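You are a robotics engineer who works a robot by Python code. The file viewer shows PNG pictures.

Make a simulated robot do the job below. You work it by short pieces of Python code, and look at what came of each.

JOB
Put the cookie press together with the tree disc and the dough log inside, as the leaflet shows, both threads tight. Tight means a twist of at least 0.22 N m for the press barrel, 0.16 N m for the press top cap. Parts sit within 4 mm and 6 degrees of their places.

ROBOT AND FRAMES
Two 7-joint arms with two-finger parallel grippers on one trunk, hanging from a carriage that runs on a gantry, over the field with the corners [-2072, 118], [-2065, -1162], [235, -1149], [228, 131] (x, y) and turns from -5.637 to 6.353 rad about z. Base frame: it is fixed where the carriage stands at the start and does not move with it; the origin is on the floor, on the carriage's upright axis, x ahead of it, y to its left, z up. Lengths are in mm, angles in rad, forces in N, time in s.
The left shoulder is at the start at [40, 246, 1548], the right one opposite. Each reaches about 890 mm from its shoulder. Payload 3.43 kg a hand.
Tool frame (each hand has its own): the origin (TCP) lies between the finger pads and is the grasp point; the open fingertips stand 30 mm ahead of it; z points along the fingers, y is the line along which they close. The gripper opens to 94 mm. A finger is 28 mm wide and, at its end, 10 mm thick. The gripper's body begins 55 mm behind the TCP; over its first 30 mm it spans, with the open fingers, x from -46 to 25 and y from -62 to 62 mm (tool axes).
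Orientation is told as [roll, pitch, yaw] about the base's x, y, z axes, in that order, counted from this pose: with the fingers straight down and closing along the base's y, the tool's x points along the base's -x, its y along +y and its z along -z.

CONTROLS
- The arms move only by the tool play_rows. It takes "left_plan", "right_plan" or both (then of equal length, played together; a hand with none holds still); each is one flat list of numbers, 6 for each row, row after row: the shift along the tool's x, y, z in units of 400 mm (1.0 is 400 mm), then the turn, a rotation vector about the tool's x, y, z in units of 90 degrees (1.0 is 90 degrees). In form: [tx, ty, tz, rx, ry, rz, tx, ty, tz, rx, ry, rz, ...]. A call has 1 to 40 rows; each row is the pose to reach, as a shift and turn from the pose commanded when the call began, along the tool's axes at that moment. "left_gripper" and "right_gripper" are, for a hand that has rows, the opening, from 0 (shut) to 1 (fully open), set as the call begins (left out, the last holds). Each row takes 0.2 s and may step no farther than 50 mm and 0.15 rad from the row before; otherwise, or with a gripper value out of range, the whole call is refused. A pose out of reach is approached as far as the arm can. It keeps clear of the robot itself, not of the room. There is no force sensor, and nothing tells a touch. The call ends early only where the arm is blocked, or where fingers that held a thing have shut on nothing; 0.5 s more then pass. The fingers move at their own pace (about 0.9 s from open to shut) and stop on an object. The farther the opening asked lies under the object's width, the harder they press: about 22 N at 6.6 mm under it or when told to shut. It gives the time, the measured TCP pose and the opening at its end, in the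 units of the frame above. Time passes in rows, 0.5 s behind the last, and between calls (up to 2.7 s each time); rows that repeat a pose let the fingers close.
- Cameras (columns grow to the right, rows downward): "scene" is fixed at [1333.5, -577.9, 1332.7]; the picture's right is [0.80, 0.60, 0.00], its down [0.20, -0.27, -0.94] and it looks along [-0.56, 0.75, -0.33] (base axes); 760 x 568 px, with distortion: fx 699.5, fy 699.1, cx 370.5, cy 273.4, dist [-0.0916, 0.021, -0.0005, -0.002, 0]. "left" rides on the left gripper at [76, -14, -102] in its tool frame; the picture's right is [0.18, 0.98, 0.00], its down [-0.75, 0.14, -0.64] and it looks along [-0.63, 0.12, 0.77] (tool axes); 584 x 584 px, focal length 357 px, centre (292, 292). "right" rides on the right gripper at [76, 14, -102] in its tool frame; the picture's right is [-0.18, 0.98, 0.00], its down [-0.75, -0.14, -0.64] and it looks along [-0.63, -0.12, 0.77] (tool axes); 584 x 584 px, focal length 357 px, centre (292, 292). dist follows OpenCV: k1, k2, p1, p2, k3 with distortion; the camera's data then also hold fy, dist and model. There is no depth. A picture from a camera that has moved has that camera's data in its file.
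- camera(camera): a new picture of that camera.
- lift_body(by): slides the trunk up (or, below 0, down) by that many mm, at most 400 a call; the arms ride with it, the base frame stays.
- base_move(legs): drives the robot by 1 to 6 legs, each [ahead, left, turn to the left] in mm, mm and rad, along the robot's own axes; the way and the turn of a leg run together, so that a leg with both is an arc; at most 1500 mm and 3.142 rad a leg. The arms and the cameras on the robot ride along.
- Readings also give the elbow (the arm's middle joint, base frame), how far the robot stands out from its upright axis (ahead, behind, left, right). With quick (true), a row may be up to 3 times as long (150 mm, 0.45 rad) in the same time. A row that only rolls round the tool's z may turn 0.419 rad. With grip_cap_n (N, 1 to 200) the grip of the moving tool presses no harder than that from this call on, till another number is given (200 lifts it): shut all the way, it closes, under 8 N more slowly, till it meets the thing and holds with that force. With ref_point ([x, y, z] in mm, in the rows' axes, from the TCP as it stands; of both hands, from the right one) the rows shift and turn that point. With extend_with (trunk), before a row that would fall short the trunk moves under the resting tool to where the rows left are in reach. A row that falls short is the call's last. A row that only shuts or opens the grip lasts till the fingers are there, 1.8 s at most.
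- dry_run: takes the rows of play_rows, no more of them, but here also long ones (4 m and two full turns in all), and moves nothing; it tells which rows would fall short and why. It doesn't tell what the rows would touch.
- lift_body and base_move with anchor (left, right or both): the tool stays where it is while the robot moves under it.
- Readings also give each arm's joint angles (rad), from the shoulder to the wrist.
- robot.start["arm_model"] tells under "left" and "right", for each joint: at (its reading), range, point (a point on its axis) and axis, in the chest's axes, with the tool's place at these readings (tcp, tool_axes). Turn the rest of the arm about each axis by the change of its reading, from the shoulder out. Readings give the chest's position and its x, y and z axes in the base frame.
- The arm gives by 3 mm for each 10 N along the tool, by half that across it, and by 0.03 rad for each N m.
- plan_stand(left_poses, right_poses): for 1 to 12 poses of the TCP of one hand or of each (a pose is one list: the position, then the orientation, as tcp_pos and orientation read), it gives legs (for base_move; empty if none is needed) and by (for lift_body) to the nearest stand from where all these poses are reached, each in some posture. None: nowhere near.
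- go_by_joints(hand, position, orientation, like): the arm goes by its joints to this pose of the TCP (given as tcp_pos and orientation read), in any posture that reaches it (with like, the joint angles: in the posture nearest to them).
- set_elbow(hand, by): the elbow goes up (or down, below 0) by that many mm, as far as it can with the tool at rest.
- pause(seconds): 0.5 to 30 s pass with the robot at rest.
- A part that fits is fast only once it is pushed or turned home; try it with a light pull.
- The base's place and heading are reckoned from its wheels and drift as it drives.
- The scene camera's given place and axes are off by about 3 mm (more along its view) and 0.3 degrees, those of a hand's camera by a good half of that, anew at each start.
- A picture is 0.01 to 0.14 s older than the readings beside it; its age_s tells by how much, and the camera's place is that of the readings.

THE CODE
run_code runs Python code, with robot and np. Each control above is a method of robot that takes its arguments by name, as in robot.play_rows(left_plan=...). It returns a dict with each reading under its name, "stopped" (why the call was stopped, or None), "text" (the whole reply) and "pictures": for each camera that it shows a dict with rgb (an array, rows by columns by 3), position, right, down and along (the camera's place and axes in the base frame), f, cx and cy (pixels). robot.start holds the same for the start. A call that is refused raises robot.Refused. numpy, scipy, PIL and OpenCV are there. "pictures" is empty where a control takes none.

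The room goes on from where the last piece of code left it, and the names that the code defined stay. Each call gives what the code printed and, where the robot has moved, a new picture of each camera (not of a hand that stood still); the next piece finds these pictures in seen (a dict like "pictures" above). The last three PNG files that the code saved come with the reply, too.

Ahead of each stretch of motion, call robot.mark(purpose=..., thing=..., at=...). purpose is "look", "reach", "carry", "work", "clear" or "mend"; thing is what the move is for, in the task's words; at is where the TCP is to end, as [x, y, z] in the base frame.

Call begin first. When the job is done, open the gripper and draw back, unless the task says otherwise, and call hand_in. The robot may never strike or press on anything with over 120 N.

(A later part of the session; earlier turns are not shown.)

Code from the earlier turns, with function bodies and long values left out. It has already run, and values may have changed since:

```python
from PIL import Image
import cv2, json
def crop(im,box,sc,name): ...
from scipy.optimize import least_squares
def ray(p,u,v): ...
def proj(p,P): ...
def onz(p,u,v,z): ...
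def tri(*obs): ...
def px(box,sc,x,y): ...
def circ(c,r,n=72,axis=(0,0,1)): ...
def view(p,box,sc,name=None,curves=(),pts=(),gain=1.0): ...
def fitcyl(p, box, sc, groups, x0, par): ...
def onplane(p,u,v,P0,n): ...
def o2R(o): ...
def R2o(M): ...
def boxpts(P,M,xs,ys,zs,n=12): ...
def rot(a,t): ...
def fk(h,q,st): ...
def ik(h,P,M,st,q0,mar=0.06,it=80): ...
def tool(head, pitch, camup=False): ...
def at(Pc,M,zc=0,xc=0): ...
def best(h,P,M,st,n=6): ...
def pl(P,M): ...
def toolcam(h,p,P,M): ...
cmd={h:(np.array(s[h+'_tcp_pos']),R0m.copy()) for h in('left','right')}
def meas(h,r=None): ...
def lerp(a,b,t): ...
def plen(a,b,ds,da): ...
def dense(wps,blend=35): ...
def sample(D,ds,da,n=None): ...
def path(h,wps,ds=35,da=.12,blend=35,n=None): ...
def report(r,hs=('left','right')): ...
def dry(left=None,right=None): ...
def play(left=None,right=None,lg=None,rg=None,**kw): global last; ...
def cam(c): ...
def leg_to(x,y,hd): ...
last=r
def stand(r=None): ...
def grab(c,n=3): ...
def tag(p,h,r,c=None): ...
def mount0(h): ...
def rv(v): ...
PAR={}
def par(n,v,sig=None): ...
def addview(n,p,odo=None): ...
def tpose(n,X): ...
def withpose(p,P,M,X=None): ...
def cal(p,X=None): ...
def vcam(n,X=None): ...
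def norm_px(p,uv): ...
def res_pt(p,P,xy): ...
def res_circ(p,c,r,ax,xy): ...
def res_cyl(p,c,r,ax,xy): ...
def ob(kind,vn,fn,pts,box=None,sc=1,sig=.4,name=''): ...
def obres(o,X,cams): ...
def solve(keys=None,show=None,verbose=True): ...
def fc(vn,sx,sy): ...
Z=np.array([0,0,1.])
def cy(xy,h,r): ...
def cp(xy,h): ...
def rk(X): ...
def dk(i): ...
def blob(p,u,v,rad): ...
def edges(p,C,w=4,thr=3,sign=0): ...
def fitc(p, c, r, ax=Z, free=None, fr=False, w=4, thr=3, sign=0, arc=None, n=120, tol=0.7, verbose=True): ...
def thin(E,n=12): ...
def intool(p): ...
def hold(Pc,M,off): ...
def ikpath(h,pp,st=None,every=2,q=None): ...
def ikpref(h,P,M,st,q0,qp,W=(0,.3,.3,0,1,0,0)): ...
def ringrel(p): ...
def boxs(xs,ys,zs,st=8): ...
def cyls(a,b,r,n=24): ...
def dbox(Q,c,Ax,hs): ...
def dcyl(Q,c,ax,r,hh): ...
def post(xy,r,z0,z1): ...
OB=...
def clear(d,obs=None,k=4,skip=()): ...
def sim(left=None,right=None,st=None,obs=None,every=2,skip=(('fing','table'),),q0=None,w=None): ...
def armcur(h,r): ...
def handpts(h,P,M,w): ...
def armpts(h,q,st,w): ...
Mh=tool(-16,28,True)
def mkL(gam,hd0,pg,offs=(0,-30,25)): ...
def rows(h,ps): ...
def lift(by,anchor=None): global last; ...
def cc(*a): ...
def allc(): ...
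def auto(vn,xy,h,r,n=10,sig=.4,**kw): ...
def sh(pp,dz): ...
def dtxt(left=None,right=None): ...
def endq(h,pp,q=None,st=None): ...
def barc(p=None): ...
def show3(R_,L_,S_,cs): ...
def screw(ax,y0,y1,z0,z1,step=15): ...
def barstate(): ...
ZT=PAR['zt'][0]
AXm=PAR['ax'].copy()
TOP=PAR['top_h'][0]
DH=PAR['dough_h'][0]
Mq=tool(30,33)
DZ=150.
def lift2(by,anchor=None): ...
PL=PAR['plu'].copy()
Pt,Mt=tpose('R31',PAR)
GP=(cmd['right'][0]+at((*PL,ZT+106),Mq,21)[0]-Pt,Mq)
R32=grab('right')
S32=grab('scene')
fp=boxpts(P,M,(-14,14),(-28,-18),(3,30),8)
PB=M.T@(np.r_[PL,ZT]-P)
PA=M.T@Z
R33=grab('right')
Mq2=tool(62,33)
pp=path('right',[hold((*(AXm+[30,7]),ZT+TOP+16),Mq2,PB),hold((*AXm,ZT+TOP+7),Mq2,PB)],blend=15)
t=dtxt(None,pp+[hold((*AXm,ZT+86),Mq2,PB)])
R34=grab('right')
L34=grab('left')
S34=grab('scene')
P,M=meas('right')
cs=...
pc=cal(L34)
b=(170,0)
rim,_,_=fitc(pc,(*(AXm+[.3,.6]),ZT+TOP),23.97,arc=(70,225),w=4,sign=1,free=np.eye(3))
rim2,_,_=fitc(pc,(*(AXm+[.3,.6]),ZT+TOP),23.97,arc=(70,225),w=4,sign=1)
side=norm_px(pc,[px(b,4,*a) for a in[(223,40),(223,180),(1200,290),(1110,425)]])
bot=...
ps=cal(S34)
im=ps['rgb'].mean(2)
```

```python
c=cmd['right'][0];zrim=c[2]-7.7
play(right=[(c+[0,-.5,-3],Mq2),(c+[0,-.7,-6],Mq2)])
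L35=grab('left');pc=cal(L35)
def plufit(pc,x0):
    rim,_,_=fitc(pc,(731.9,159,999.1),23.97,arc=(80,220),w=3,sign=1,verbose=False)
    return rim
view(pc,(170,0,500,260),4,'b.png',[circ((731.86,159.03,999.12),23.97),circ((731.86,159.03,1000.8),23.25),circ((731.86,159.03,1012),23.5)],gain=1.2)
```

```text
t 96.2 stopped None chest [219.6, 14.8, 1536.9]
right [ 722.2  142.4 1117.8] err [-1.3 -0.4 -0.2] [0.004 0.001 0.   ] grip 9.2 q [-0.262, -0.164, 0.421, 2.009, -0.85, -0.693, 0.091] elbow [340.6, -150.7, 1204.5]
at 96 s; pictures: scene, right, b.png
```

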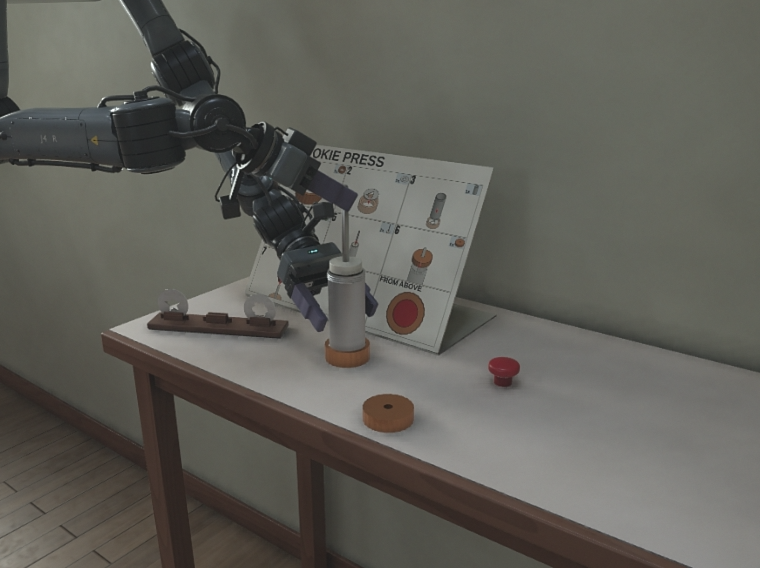

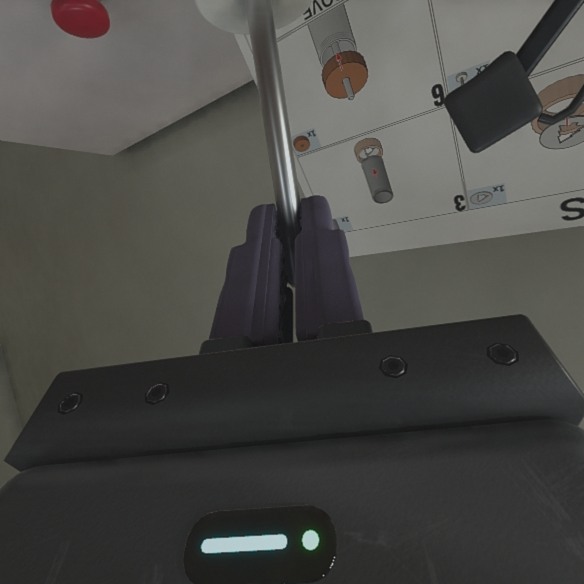

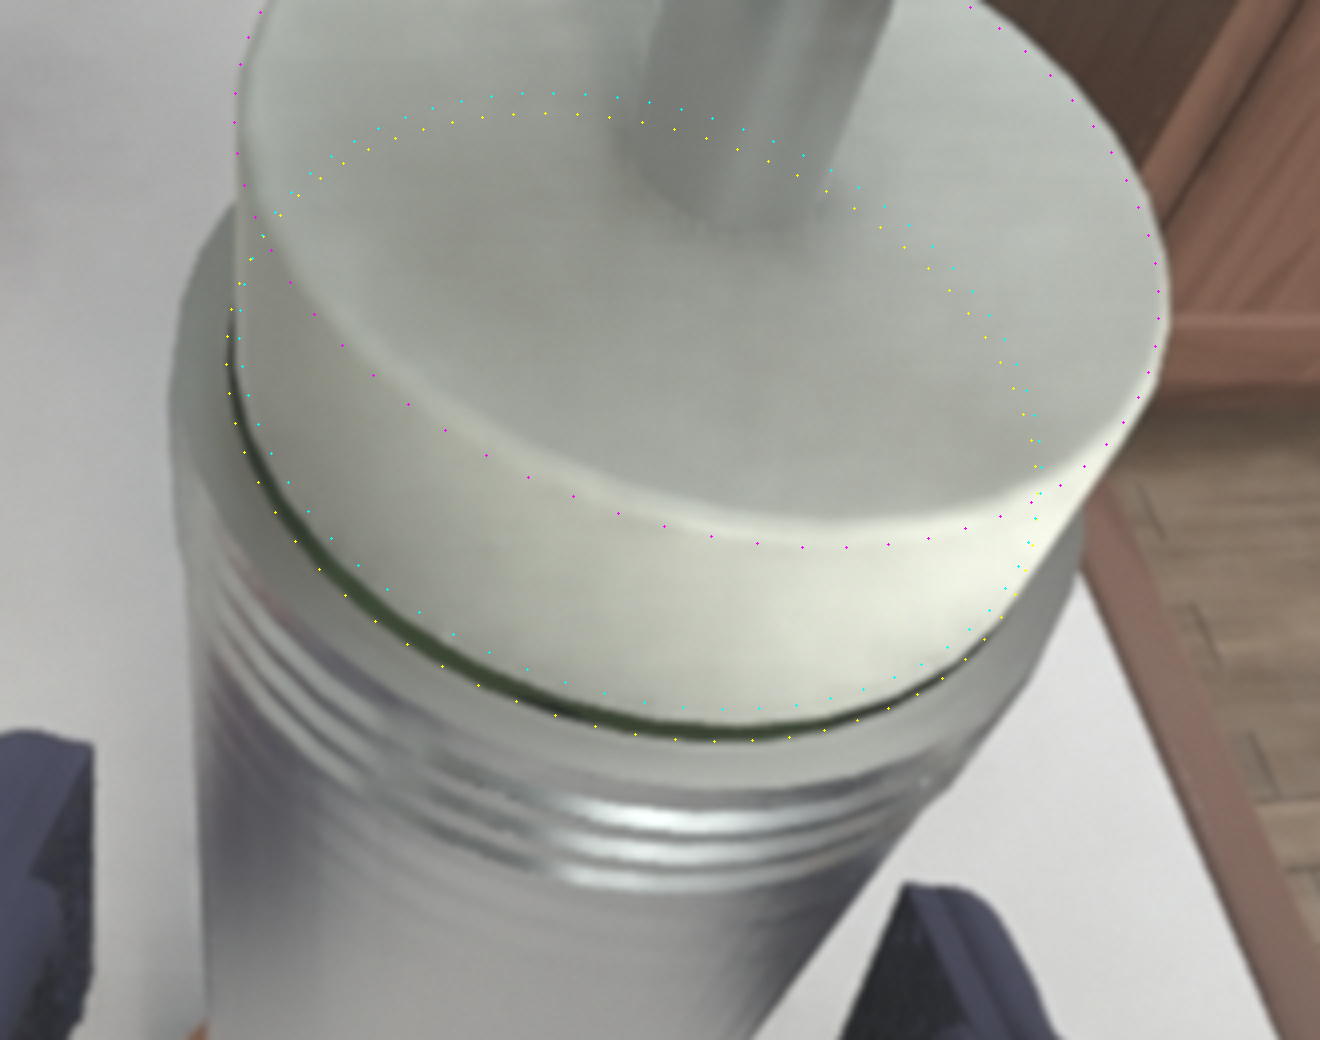

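```python
c=cmd['right'][0]+[.15,.15,0]
play(right=[(c-[0,0,d],Mq2) for d in(1.5,3.5,6,10)])
La=grab('left',1);Ra_=grab('right',1)
slip=np.abs(cv2.GaussianBlur(Ra_['rgb'][0:12,205:245].mean(2),(5,5),0)).mean()
assert meas('right')[0][2]-cmd['right'][0][2]<1.2
zs=zrim-(TOP-14.3-DH)
play(right=path('right',[(np.r_[c[:2],zs-.3],Mq2)],ds=11))
R36=grab('right');L36=grab('left');S36=grab('scene');P,M=meas('right');print('plunger bottom',(P+M@PB)-[0,0,ZT])
view(cal(L36),(170,0,500,260),3,'b.png',[circ((731.86,159.03,999.12),23.97),circ((731.86,159.03,ZT+101),23.5)],gain=1.4);view(cal(S36),(290,190,410,380),6,'c.png',[cc('ax','top_h','bar_ro'),cc('ax',0,'ring_ro')],gain=1.7)
```

```text
t 97.3 stopped None chest [219.6, 14.8, 1536.9]
right [ 723.9  143.7 1107.7] err [ 0.3  0.7 -0.3] [ 0.003  0.002 -0.002] grip 9.2 q [-0.264, -0.164, 0.417, 1.981, -0.829, -0.672, 0.063] elbow [340.6, -150.7, 1204.5]
t 98.9 stopped None chest [219.7, 14.8, 1537.0]
right [ 721.8  142.1 1066.5] err [-1.8 -0.9  0.9] [ 0.001  0.001 -0.001] grip 9.2 q [-0.271, -0.162, 0.407, 1.864, -0.756, -0.586, -0.047] elbow [338.9, -148.6, 1204.7]
plunger bottom [729.6  157.16  88.  ]
at 99 s; pictures: scene, right, b.png, c.png
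```

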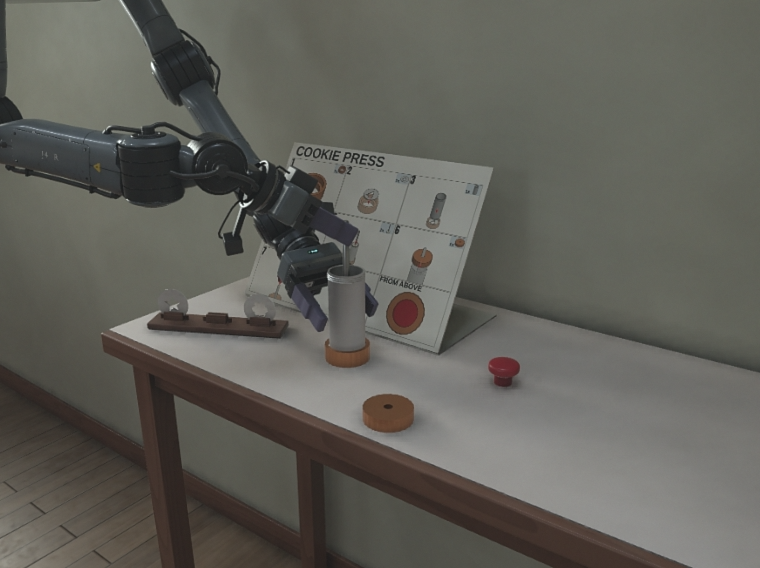

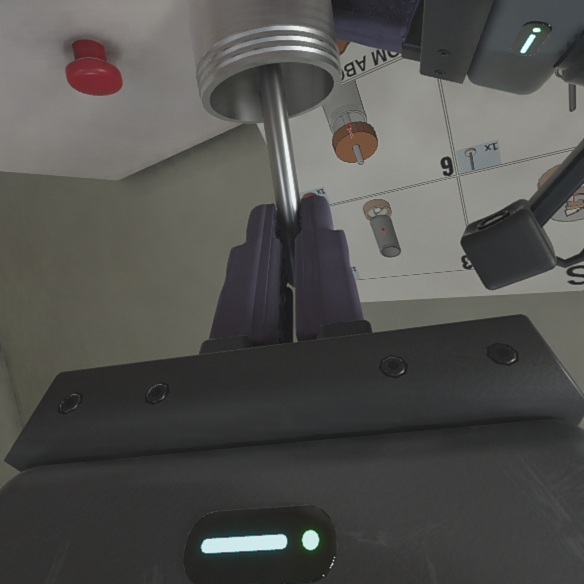

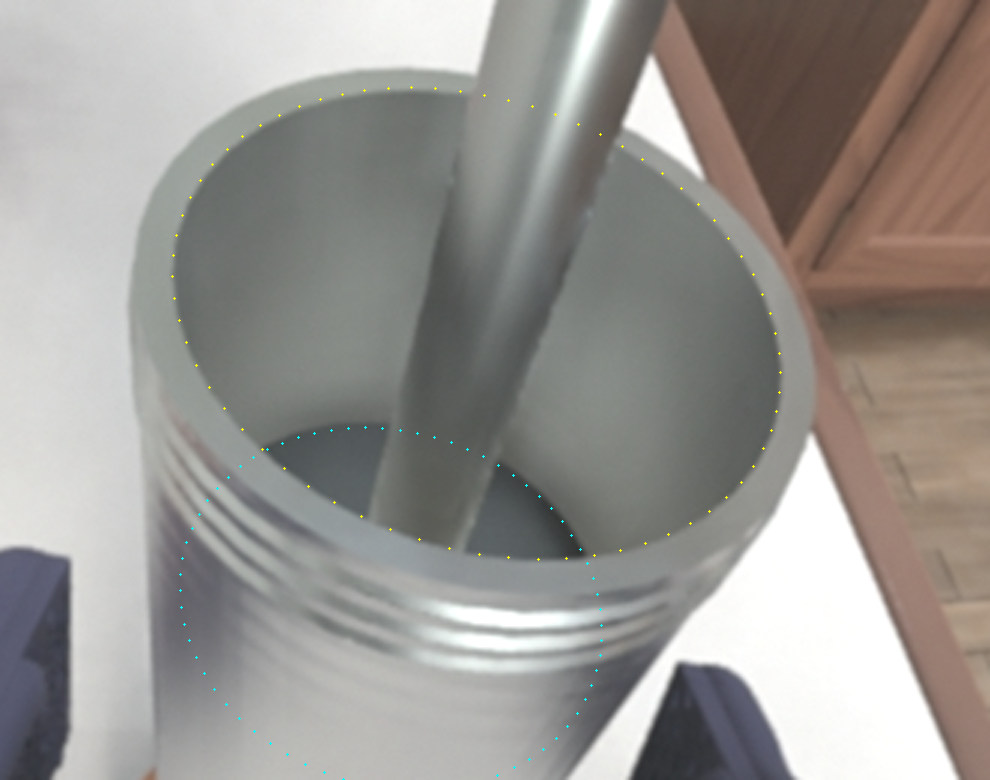

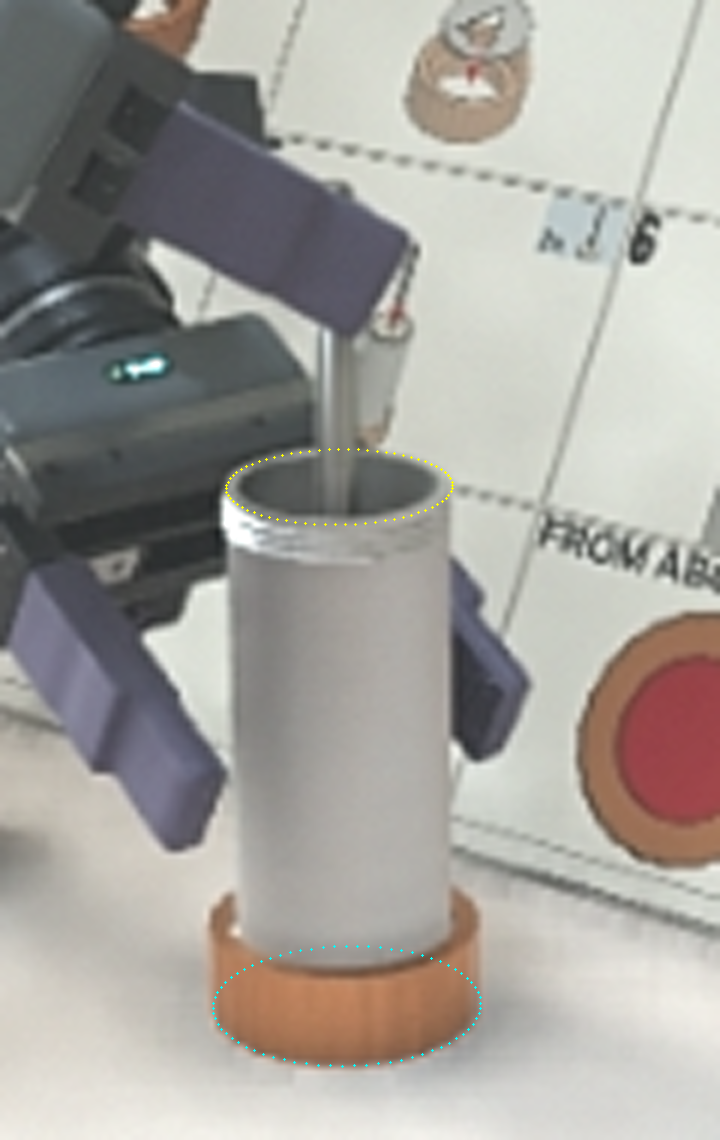

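```python
rim,_,_=fitc(cal(L36),(731.86,159.03,999.12),23.97,arc=(-70,110),w=3,thr=1.5,sign=1,free=np.eye(3))
rim,_,_=fitc(cal(L35),(731.86,159.03,999.12),23.97,arc=(90,200),w=1.5,thr=1.5,sign=1)
P,M=L35['tcp'];d=M.T@(np.r_[rim[:2],P[2]-22.5*np.sin(np.radians(28))]-P);print('barrel axis in left tool',d)
GL=(cmd['left'][0]+Mh@[0,d[1],0],Mh)
robot.mark(purpose='clear',thing='plunger (left hand steadies the press barrel)',at=[float(a) for a in cmd['right'][0]])
play([GL]*3,[cmd['right']]*3,lg=0,rg=34)
R37=grab('right');L37=grab('left');S37=grab('scene',5)
for n,p in(('R37',R37),('L37',L37),('S37',S37)):addview(n,p)
cs=[cc('ax','top_h','bar_ri'),cc('ax',212.5,5),cc('ax',150,5)]
view(cal(R37),(180,0,380,320),4,'a.png',cs,gain=1.6);view(cal(L37),(170,0,500,260),3,'b.png',cs,gain=1.4);view(cal(S37),(315,205,380,295),12,'c.png',cs,gain=1.7)
```

```text
circle [731.69 159.01 999.03] 23.97 inliers 103 / 103 rms 0.13
circle [731.85 158.99 999.12] 23.97 inliers 120 / 120 rms 0.11
barrel axis in left tool [-0.06 -1.6  22.14]
t 100.1 stopped None chest [219.7, 14.8, 1536.9]
left [712.  164.5 941.1] err [-1.1  0.3 -0.8] [0.002 0.004 0.002] grip 53.4 q [0.499, -0.202, -1.311, 0.578, 0.021, 0.105, -2.634] elbow [268.7, 260.5, 1255.7]
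right [ 722.1  142.6 1065.1] err [-1.5 -0.4 -0.5] [ 0.001  0.001 -0.001] grip 34.2 q [-0.271, -0.162, 0.407, 1.861, -0.754, -0.583, -0.049] elbow [338.9, -148.6, 1204.7]
at 100 s; pictures: scene, right, left, a.png, b.png, c.png
```

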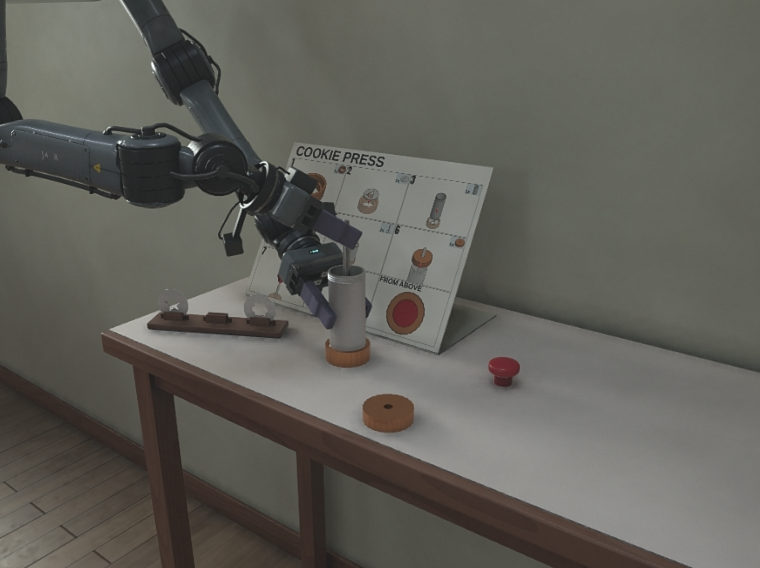

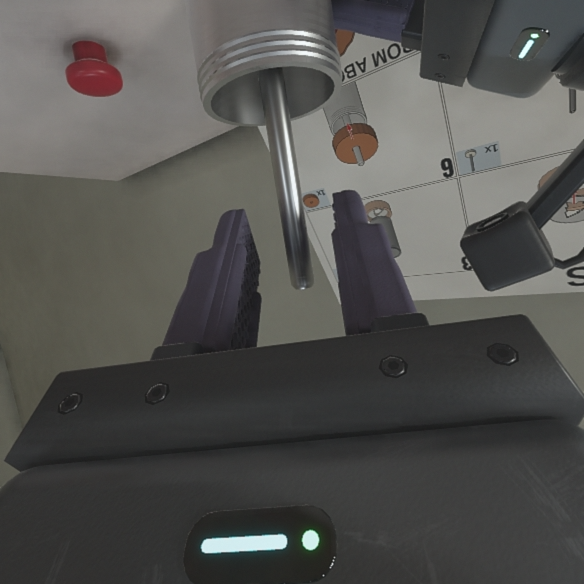

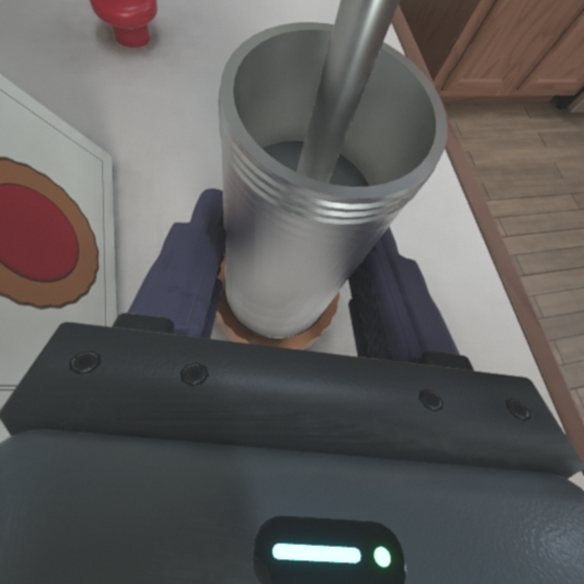

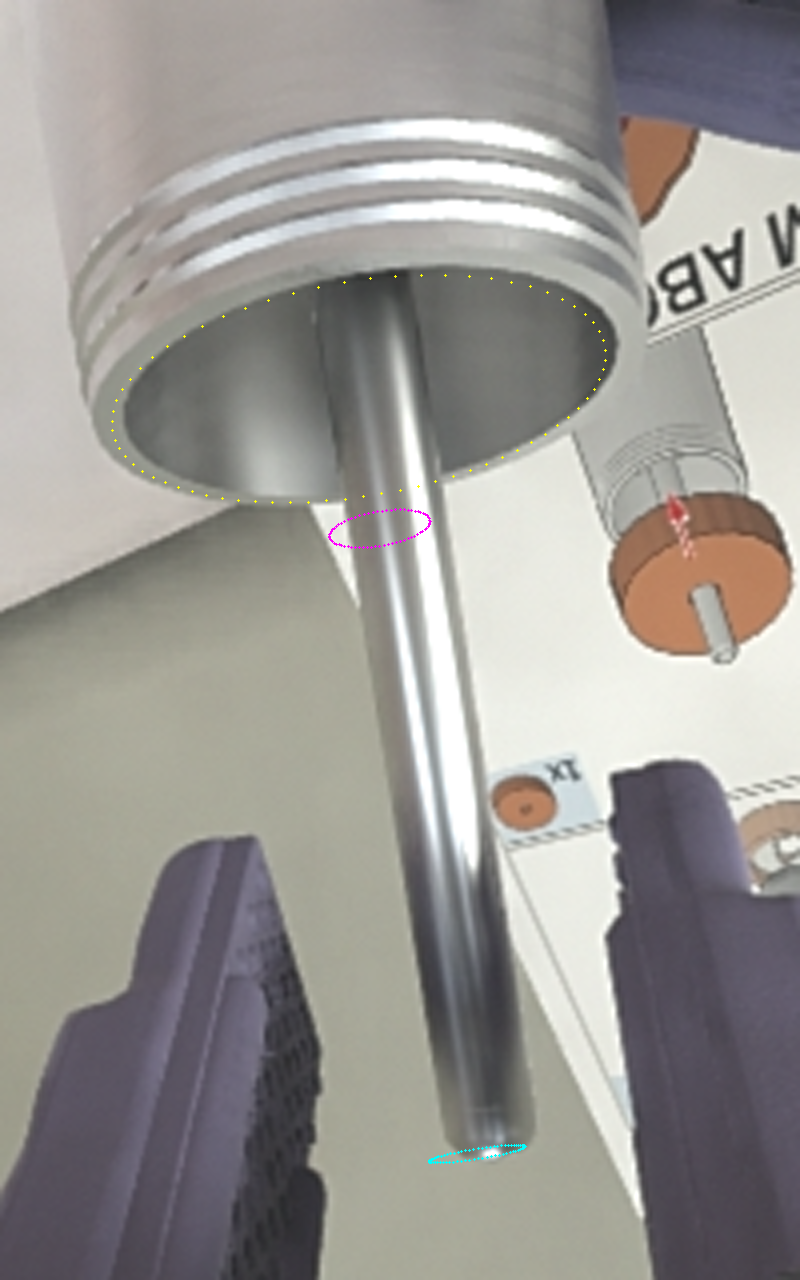

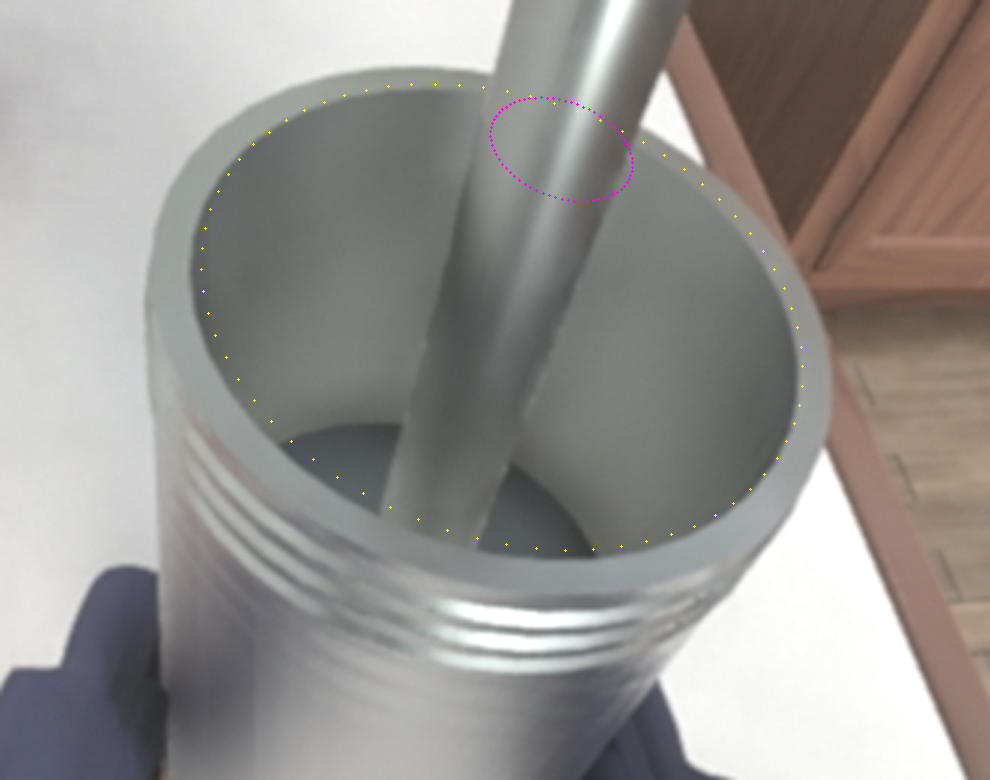

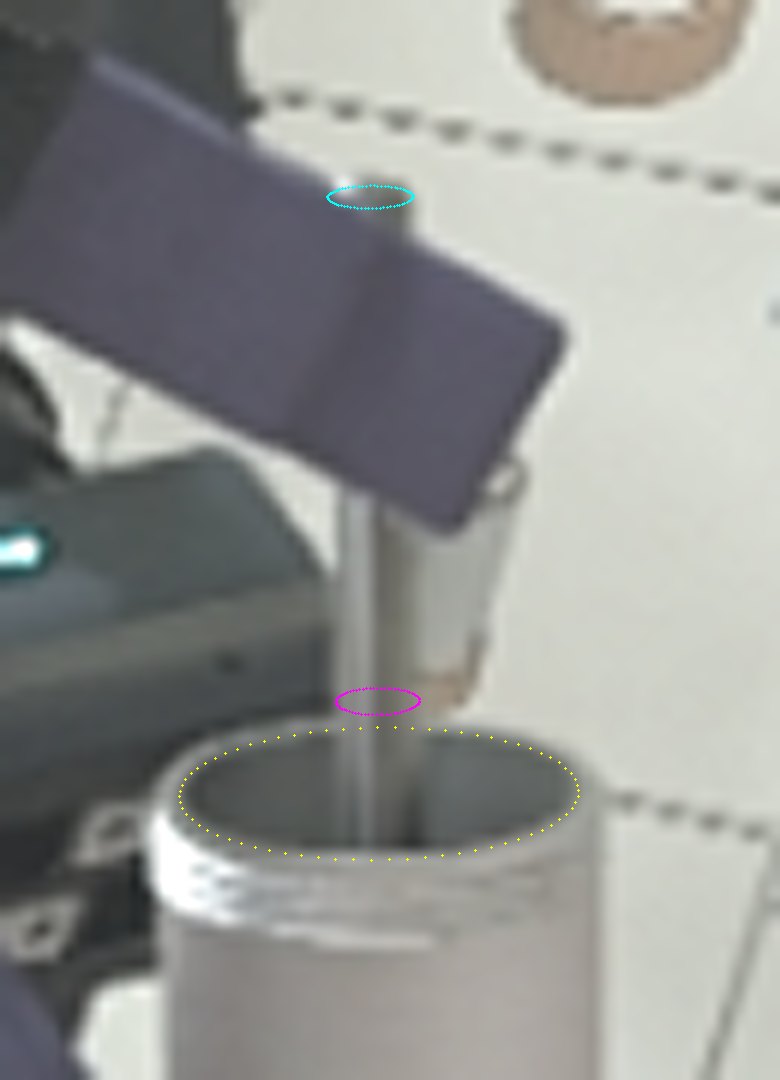

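```python
par('ax2',[731.4,159]);par('rod_h',212.6)
auto('R37','ax2','top_h','bar_ri',sign=1,w=4,thr=2,arc=(130,350));auto('L37','ax2','top_h','bar_ri',sign=1,w=4,thr=1.5)
auto('S37','ax2','top_h','bar_ri',sign=1,w=1.5,thr=1.5)
ob('p','R37',cp('ax2','rod_h'),(493,1159),(180,0),4,.7,name='rod')
solve(show=['ax2','top_h','rod_h','zt','cap','cap_h','cap_r'])
AXm=PAR['ax2'].copy();CP=PAR['cap'].copy();ZT=PAR['zt'][0];TOP=PAR['top_h'][0];RH=PAR['rod_h'][0]
OB.pop('plu');OB['rod']=post(AXm,5,100,RH)
Mc=tool(175,90);GC=(np.r_[CP,ZT+38],Mc)
wr=[(cmd['right'][0]+[0,-15,45],Mq2),(np.array([815,75,1075.]),tool(35,68)@rot([0,0,1],-np.radians(80))),(np.r_[CP,ZT+120],Mc),(np.r_[CP,ZT+62],Mc)]
pp=path('right',wr,da=.135);qq=sim(None,pp,every=3,w=dict(right=78))
rest=[GC,(np.r_[CP+[-40,20],1122],tool(185,90)),(np.r_[AXm,1120],tool(200,90)),(np.r_[AXm,1028],tool(200,90))]+[(np.r_[AXm,1026],tool(y,90)) for y in range(170,-141,-30)]
print(len(pp),dtxt(None,pp),dtxt(None,pp[::2]+rest))
```

```text
R37 ax2 top_h circle [729.87 158.29 998.68] 23.98 inliers 113 / 120 rms 0.25
L37 ax2 top_h circle [730.67 159.29 998.68] 23.98 inliers 109 / 110 rms 0.2
S37 ax2 top_h circle [730.97 159.87 998.68] 23.98 inliers 94 / 107 rms 0.28
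zt [860.22] +- [0.33]
cap [882.23  53.07] +- [0.29 0.28]
cap_h [17.29] +- [0.27]
cap_r [32.58] +- [0.12]
top_h [138.28] +- [0.33]
ax2 [730.8  159.51] +- [0.34 0.36]
rod_h [213.75] +- [0.49]
rms> [('Ra', '', 1.67), ('S', 'f', 0.99), ('S11', 'bar2', 0.81)]
0 r [ 724.  139. 1076.] [-0.27 -0.16  0.41  1.9  -0.78 -0.61 -0.01] 0.0 [(30.9, 'fing', 'rod')] gap 14
3 r [ 744.  116. 1103.] [-0.21  0.01  0.41  1.96 -0.97 -0.79  0.09] 0.0 [(12.1, 'fing', 'rod')] gap 45
6 r [ 773.   99. 1091.] [-0.09  0.19  0.34  1.87 -1.12 -0.97  0.05] 0.0 [(26.0, 'fing', 'rod')] gap 78
9 r [ 803.   82. 1080.] [ 0.03  0.33  0.21  1.76 -1.22 -1.13 -0.05] 0.0 [(60.3, 'fing', 'press')] gap 105
12 r [ 830.   70. 1054.] [ 0.16  0.45  0.09  1.55 -1.28 -1.1  -0.28] 0.0 [(89.7, 'body', 'rod')] gap 111
15 r [ 853.   62. 1021.] [ 0.32  0.52 -0.06  1.26 -1.3  -0.99 -0.64] 0.0 [(103.7, 'body', 'rod')] gap 129
18 r [877.  55. 986.] [ 0.52  0.54 -0.26  0.9  -1.23 -0.93 -1.09] 0.0 [(77.0, 'fing', 'cap')] gap 139
21 r [882.  53. 922.] [ 0.62  0.47 -0.39  0.57 -0.95 -0.81 -1.44] 0.0 [(15.3, 'fing', 'cap')] gap 122
22 every row is in reach right hand would fall short: row 23, 24, 25, 26 (row 23: joint 5, 7 at its end (1 is at the shoulder); short by 1.0 mm and 0.471 rad; another posture of the arm reaches the last pose; with extend_with the robot looks for a place f
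at 100 s; pictures: scene
```

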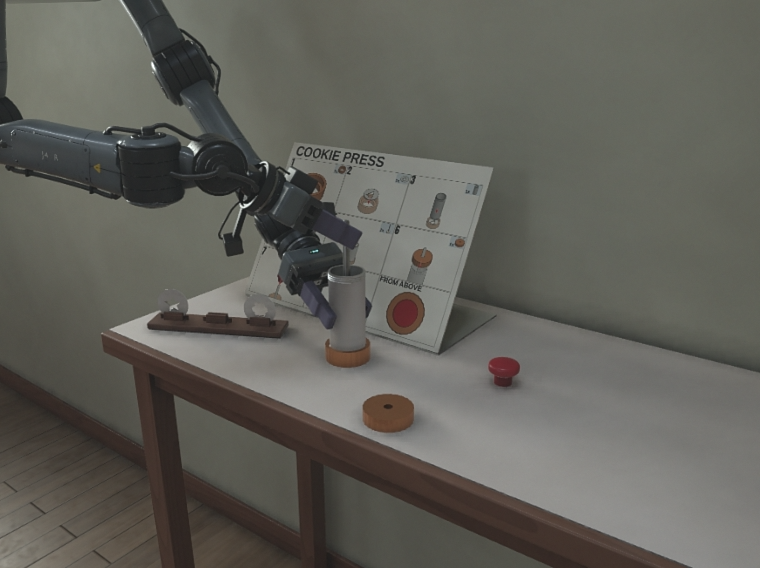

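```python
wr=[(cmd['right'][0]+[-3,-38,42],Mq2),(np.array([810,60,1075.]),tool(35,68)@rot([0,0,1],-np.radians(80))),(np.r_[CP,ZT+120],Mc),(np.r_[CP,ZT+62],Mc)]
pp=path('right',wr,da=.135);qq=sim(None,pp,every=3,w=dict(right=78))
t=dtxt(None,pp+[GC]);print(t);assert 'every' in t
robot.mark(purpose='reach',thing='press top cap',at=[float(a) for a in GC[0]])
play(right=pp,rg=78)
R38=grab('right');S38=grab('scene',5);addview('R38',R38)
view(cal(R38),(200,130,400,300),6,'a.png',[cc('cap','cap_h','cap_r'),cc('cap','cap_h','cap_rh'),cc('cap',12,'cap_rh')],gain=1.6)
view(cal(S38),(315,205,380,295),10,'c.png',[cc('ax2','top_h','bar_ri'),cc('ax2','rod_h',5),cc('ax2',150,5)],gain=1.7)
```

```text
0 r [ 723.  135. 1074.] [-0.28 -0.15  0.42  1.89 -0.79 -0.6  -0.01] 0.0 [(29.5, 'fing', 'rod')] gap 15
3 r [ 738.   96. 1101.] [-0.26  0.01  0.45  1.99 -1.   -0.73  0.12] 0.0 [(25.3, 'fing', 'rod')] gap 53
6 r [ 768.   81. 1090.] [-0.14  0.21  0.37  1.91 -1.13 -0.92  0.08] 0.0 [(42.7, 'fing', 'rod')] gap 86
9 r [ 797.   67. 1080.] [-0.02  0.35  0.23  1.8  -1.24 -1.09 -0.01] 0.0 [(69.6, 'fing', 'press')] gap 108
12 r [ 825.   59. 1055.] [ 0.12  0.47  0.1   1.59 -1.3  -1.08 -0.24] 0.0 [(96.5, 'fing', 'press')] gap 116
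15 r [ 851.   56. 1021.] [ 0.3   0.54 -0.06  1.29 -1.31 -0.98 -0.61] 0.0 [(105.8, 'body', 'rod')] gap 132
18 r [876.  54. 987.] [ 0.52  0.54 -0.27  0.91 -1.24 -0.92 -1.08] 0.0 [(77.5, 'fing', 'cap')] gap 139
21 r [882.  53. 922.] [ 0.62  0.47 -0.4   0.57 -0.95 -0.8  -1.43] 0.0 [(15.3, 'fing', 'cap')] gap 122
every row is in reach
t 105.0 stopped None chest [219.6, 14.8, 1536.7]
right [882.5  54.2 920.8] err [ 0.3  1.1 -1.4] [0.005 0.004 0.002] grip 78.2 q [0.628, 0.471, -0.428, 0.553, -0.956, -0.777, -1.424] elbow [661.9, -112.7, 1303.6]
at 105 s; pictures: scene, right, a.png, c.png
```

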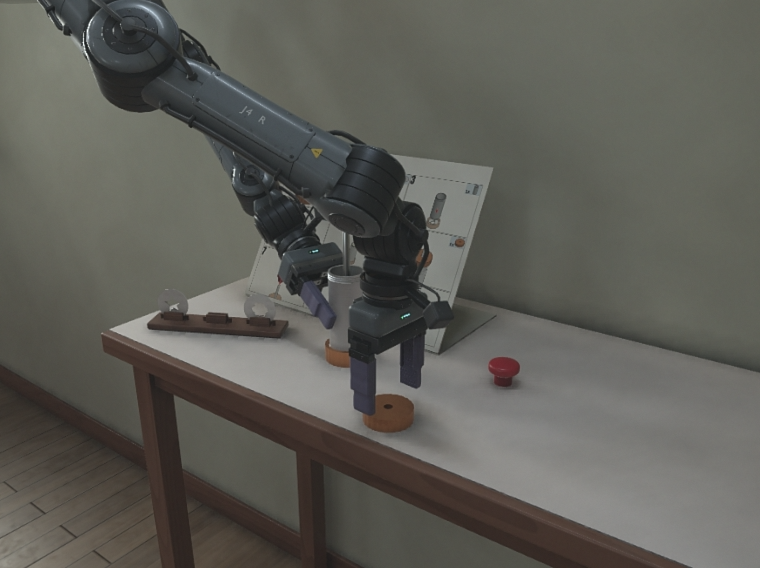

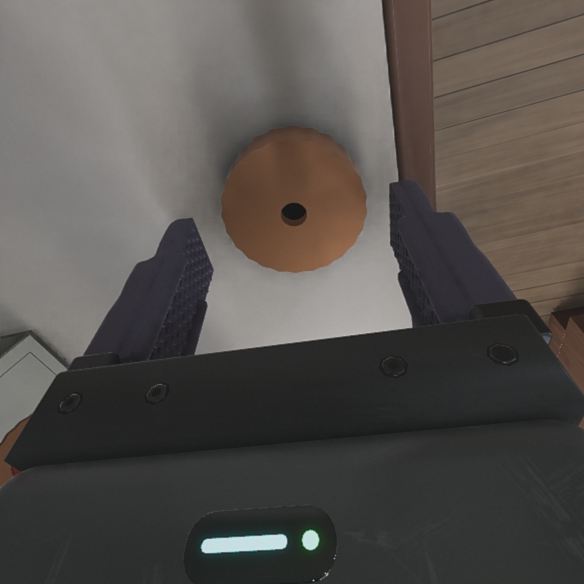

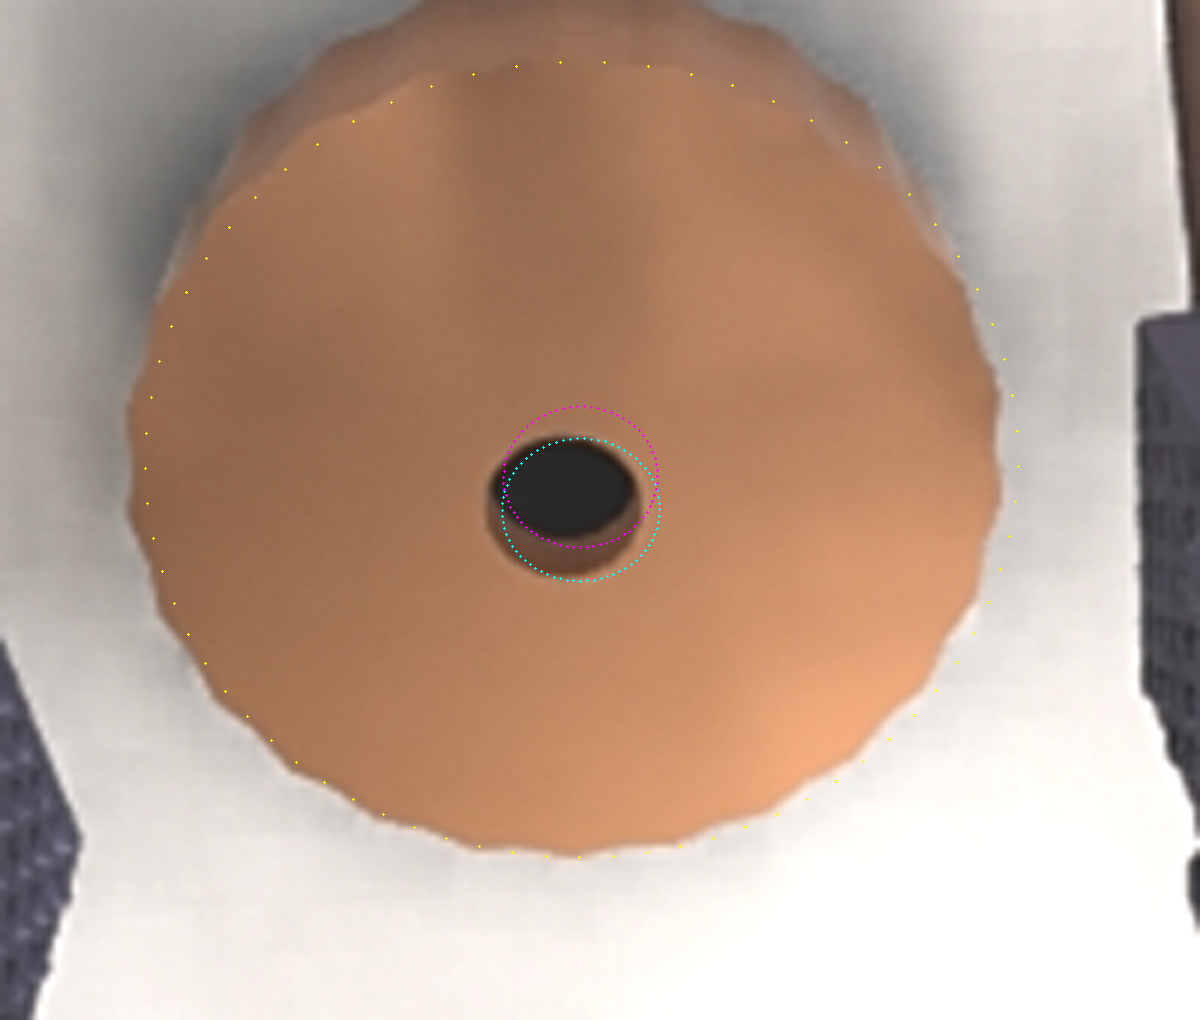

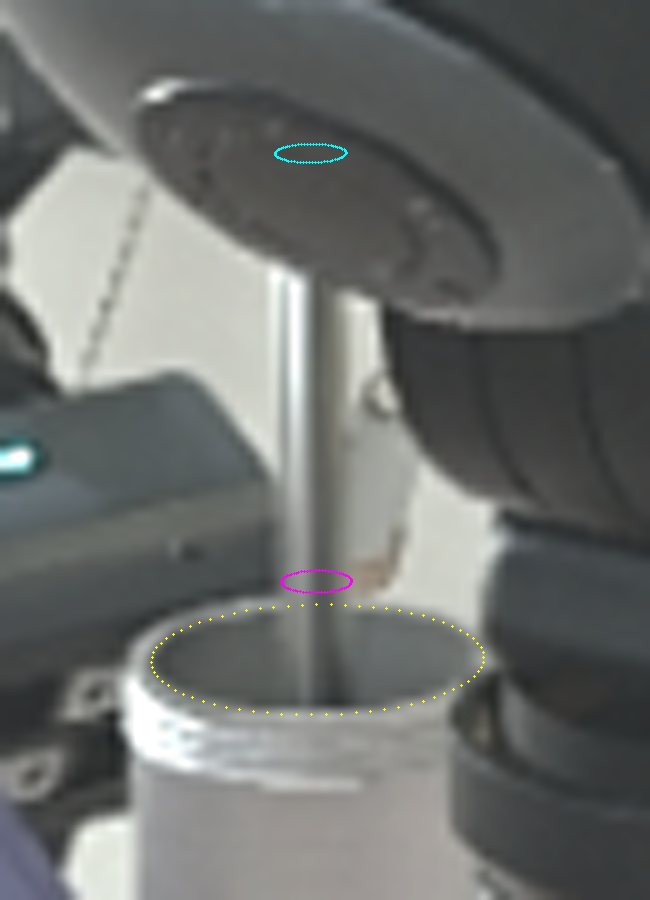

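```python
c,_,_=fitc(cal(R38),(*(CP+[0,1.2]),ZT+17.6),32.6,arc=(75,265),w=4,sign=(0,0,1))
P,M=meas('right');Mcc=rv(-np.array([.004,.003,0]))@Mc
GC=(cmd['right'][0]+np.r_[c[:2],ZT+37]-P+[0,0,-.4],Mcc);print(GC[0])
pp=path('right',[GC],ds=14);t=dtxt(None,pp);print(t);assert 'every' in t
play(right=pp)
R39=grab('right');ct_,_,_=fitc(intool(R39),(0,0,19.4),32.6,arc=(115,255),w=5,sign=(0,0,1));print('cap in tool',ct_)
assert np.linalg.norm(ct_[:2])<2.5
GC=(GC[0]+Mcc@[ct_[0],ct_[1],0],Mcc)
play(right=[GC]*3,rg=0)
R40=grab('right');P,M=meas('right')
ch,_,_=fitc(intool(R40),(0,0,19.4),32.6,arc=(120,250),w=5,sign=(0,0,1),free=np.eye(3))
view(intool(R40),(190,140,410,340),5,'a.png',[circ((0,0,P[2]-ZT-17.6),32.6),circ((0,0,P[2]-ZT-17.6),5.9)],gain=1.6)
```

```text
circle [883.23  54.17 877.82] 32.6 inliers 110 / 120 rms 0.38
[882.95  53.05 898.23]
every row is in reach
t 106.1 stopped None chest [219.7, 14.9, 1536.7]
right [881.5  53.7 898.5] err [-1.5  0.7  0.3] [0.002 0.001 0.002] grip 78.2 q [0.682, 0.412, -0.452, 0.372, -0.831, -0.724, -1.56] elbow [662.6, -82.6, 1312.3]
circle [ 0.84  0.92 19.4 ] 32.6 inliers 108 / 120 rms 0.36
cap in tool [ 0.84  0.92 19.4 ]
t 107.5 stopped None chest [219.7, 14.8, 1536.7]
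right [882.8  53.  897.1] err [-0.9  0.9 -1.1] [0.002 0.001 0.002] grip 64.5 q [0.686, 0.41, -0.452, 0.361, -0.826, -0.721, -1.569] elbow [663.0, -82.0, 1311.3]
circle [-1.07 -0.06 20.06] 32.6 inliers 115 / 120 rms 0.38
at 108 s; pictures: scene, right, a.png
```

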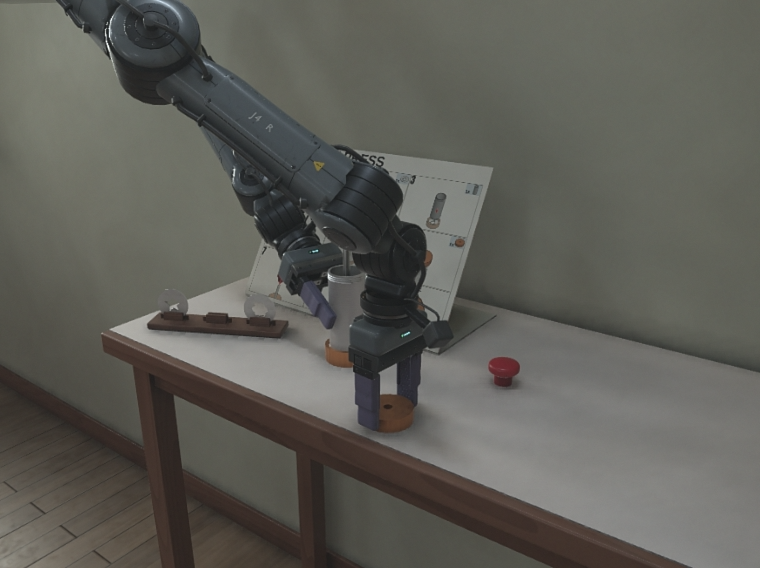

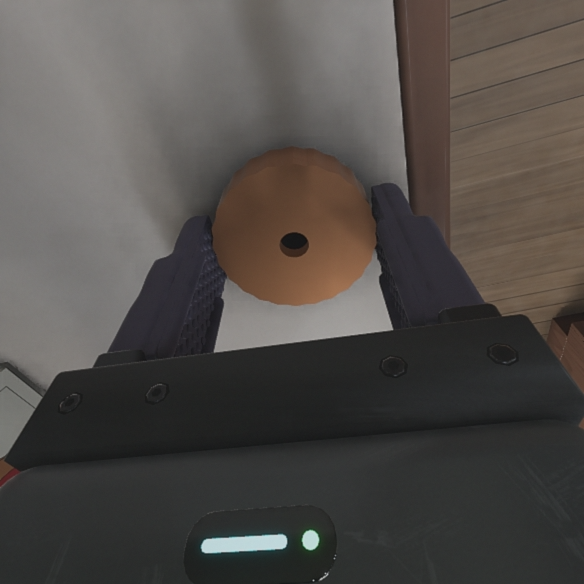

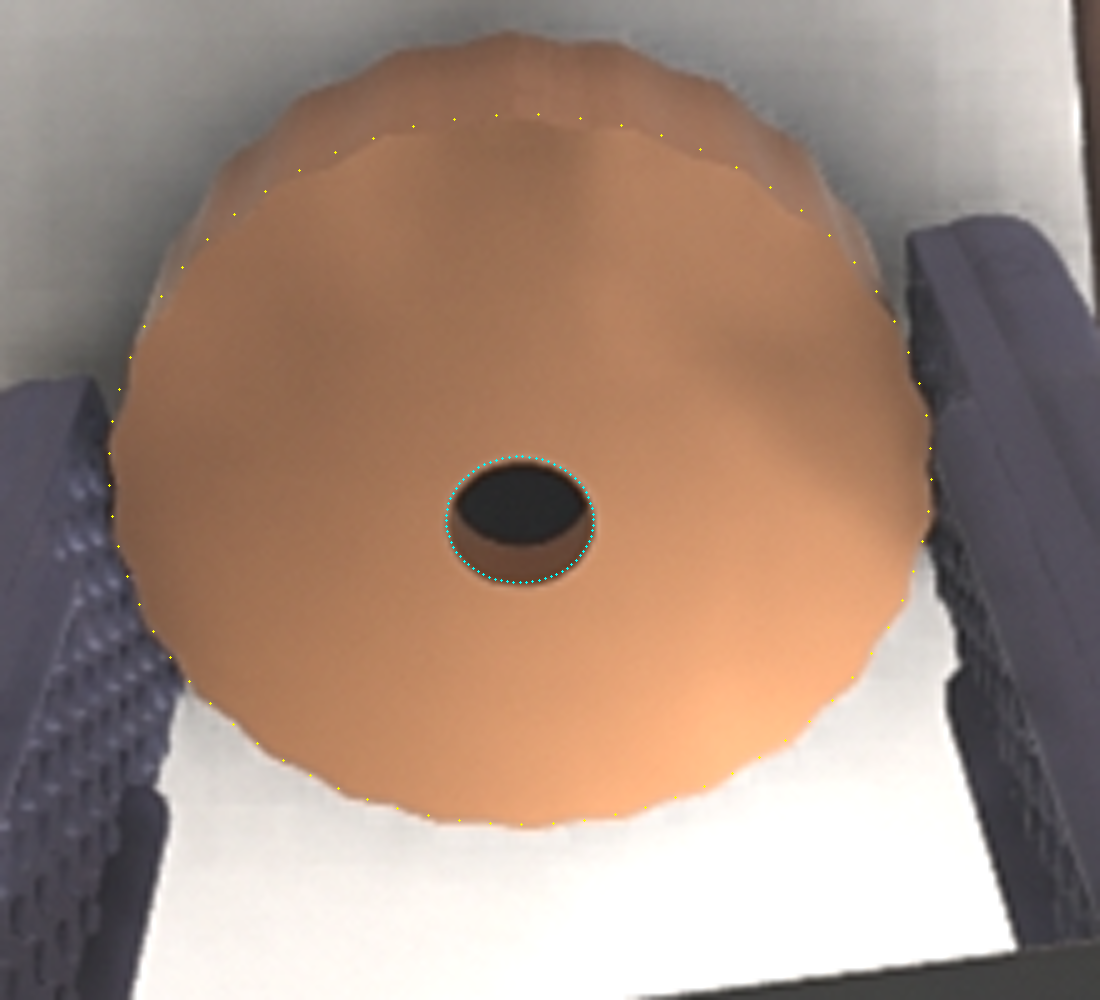

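```python
CH=np.array([-.4,0,19.4]);zov=ZT+RH+37+6
def carry(y0): return path('right',[(np.r_[CP+[-25,15],zov+6],tool((175+y0)/2,90)),(np.r_[AXm,zov],tool(y0,90))],ds=35,blend=90)
for y0 in(185,200,215):
    pp=carry(y0);dn=[(np.r_[AXm,z],tool(y0,90)) for z in(1090,1060,1029)]
    sc=[(np.r_[AXm,1029-3*(y0-y)/360],tool(y,90)) for y in np.arange(y0-16,-141,-16)]
    print(y0,len(pp),endq('right',pp),endq('right',pp+dn),dtxt(None,pp+dn+sc))
    print('   trunk +12:',dtxt(sh([cmd['left']],12),sh(pp+dn+sc,12)))
sim(None,carry(200),every=2);
```

```text
185 13 (array([ 1.13,  0.72, -1.4 ,  1.6 , -1.45, -0.33, -0.1 ]), np.float64(0.0)) (array([ 1.02,  0.65, -1.47,  1.41, -1.24, -0.38, -0.26]), np.float64(0.0)) every row is in reach
   trunk +12: left hand would fall short: row 1, 2, 3, 4, 5, 6, 7, 8, 9, 10, 11, 12, 13, 14, 15, 16, 17, 18, 19, 20, 21, 22, 23, 24, 25, 26, 27, 28, 29, 30, 31, 32, 33, 34, 35, 36 (row 1: the arm would meet the robot's body; short by 12.0 mm an
200 13 (array([ 1.13,  0.72, -1.4 ,  1.6 , -1.45, -0.33, -0.36]), np.float64(0.0)) (array([ 1.02,  0.65, -1.47,  1.41, -1.24, -0.38, -0.52]), np.float64(0.0)) every row is in reach
   trunk +12: left hand would fall short: row 1, 2, 3, 4, 5, 6, 7, 8, 9, 10, 11, 12, 13, 14, 15, 16, 17, 18, 19, 20, 21, 22, 23, 24, 25, 26, 27, 28, 29, 30, 31, 32, 33, 34, 35, 36, 37 (row 1: the arm would meet the robot's body; short by 12.0 m
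215 13 (array([ 1.13,  0.72, -1.4 ,  1.6 , -1.45, -0.33, -0.62]), np.float64(0.0)) (array([ 1.02,  0.65, -1.47,  1.41, -1.24, -0.38, -0.78]), np.float64(0.0)) every row is in reach
   trunk +12: left hand would fall short: row 1, 2, 3, 4, 5, 6, 7, 8, 9, 10, 11, 12, 13, 14, 15, 16, 17, 18, 19, 20, 21, 22, 23, 24, 25, 26, 27, 28, 29, 30, 31, 32, 33, 34, 35, 36, 37, 38 (row 1: the arm would meet the robot's body; short by 12
0 r [882.  53. 909.] [ 0.66  0.45 -0.46  0.47 -0.9  -0.75 -1.48] 0.0 [(0.5, 'fing', 'cap')] gap 118
2 r [876.  57. 962.] [ 0.59  0.54 -0.41  0.78 -1.15 -0.84 -1.26] 0.0 [(54.0, 'fing', 'cap')] gap 131
4 r [ 869.   61. 1026.] [ 0.64  0.65 -0.55  1.01 -1.41 -0.75 -0.96] 0.0 [(106.3, 'fing', 'press')] gap 133
6 r [ 853.   72. 1087.] [ 0.95  0.85 -1.13  1.28 -1.4  -0.36 -0.63] 0.0 [(102.9, 'fing', 'press')] gap 155
8 r [ 809.  103. 1119.] [ 1.13  0.86 -1.36  1.48 -1.41 -0.27 -0.48] 0.0 [(55.8, 'fing', 'rod')] gap 122
10 r [ 757.  141. 1118.] [ 1.16  0.78 -1.44  1.58 -1.41 -0.29 -0.38] 0.0 [(14.6, 'fing', 'rod')] gap 63
12 r [ 731.  160. 1117.] [ 1.18  0.73 -1.48  1.61 -1.41 -0.29 -0.34] 0.0 [(30.2, 'fing', 'rod')] gap 35
at 108 s; pictures: scene
```

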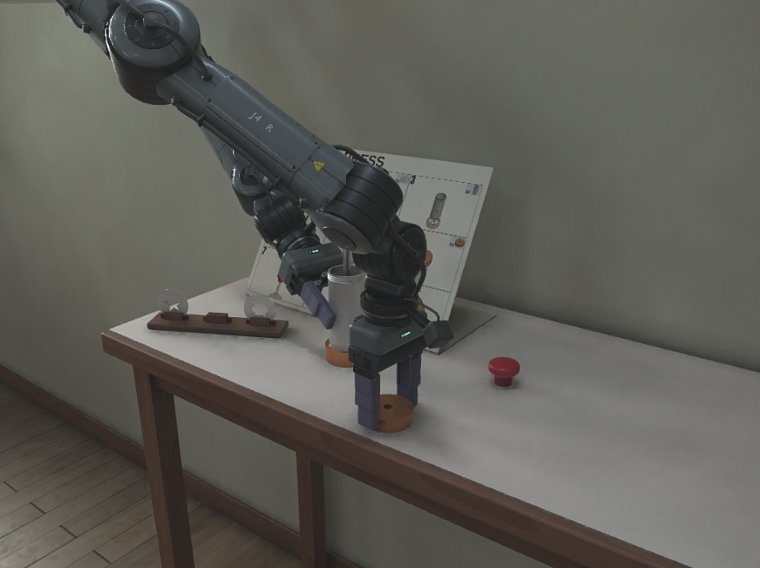

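```python
Y0=200
robot.mark(purpose='carry',thing='press top cap',at=[float(AXm[0]),float(AXm[1]),1030.])
play(right=carry(Y0))
R41=grab('right');S41=grab('scene',5);L41=grab('left');P,M=meas('right')
cs=[cc('ax2','top_h','bar_ri'),cc('ax2','top_h','bar_ro'),circ(P+M@CH,32.6),circ(P+M@CH,5.75),circ(P+M@(CH+[0,0,17.6]),32.6),cc('ax2','rod_h',5),cc('ax2',190,5),cc('ax2','ring_h','ring_ri')]
view(cal(R41),(190,50,410,320),4,'a.png',cs,gain=1.6);view(cal(S41),(305,180,390,295),10,'c.png',cs,gain=1.7)
b1,_,_=fitc(cal(R41),(*AXm,ZT+TOP),23.97,arc=(-45,70),w=4,sign=1,thr=2);print('hole',P+M@CH,'offset',b1-(P+M@CH))
```

```text
t 110.7 stopped None chest [220.4, 15.2, 1539.5]
right [ 729.2  160.2 1115.2] err [-1.6  0.7 -1.8] [ 0.006 -0.004 -0.   ] grip 64.5 q [1.236, 0.726, -1.573, 1.618, -1.349, -0.26, -0.323] elbow [740.6, -117.8, 1448.3]
circle [731.19 159.34 998.49] 23.97 inliers 120 / 120 rms 0.12
hole [ 728.91  160.18 1095.8 ] offset [  2.28  -0.84 -97.31]
at 111 s; pictures: scene, right, a.png, c.png
```

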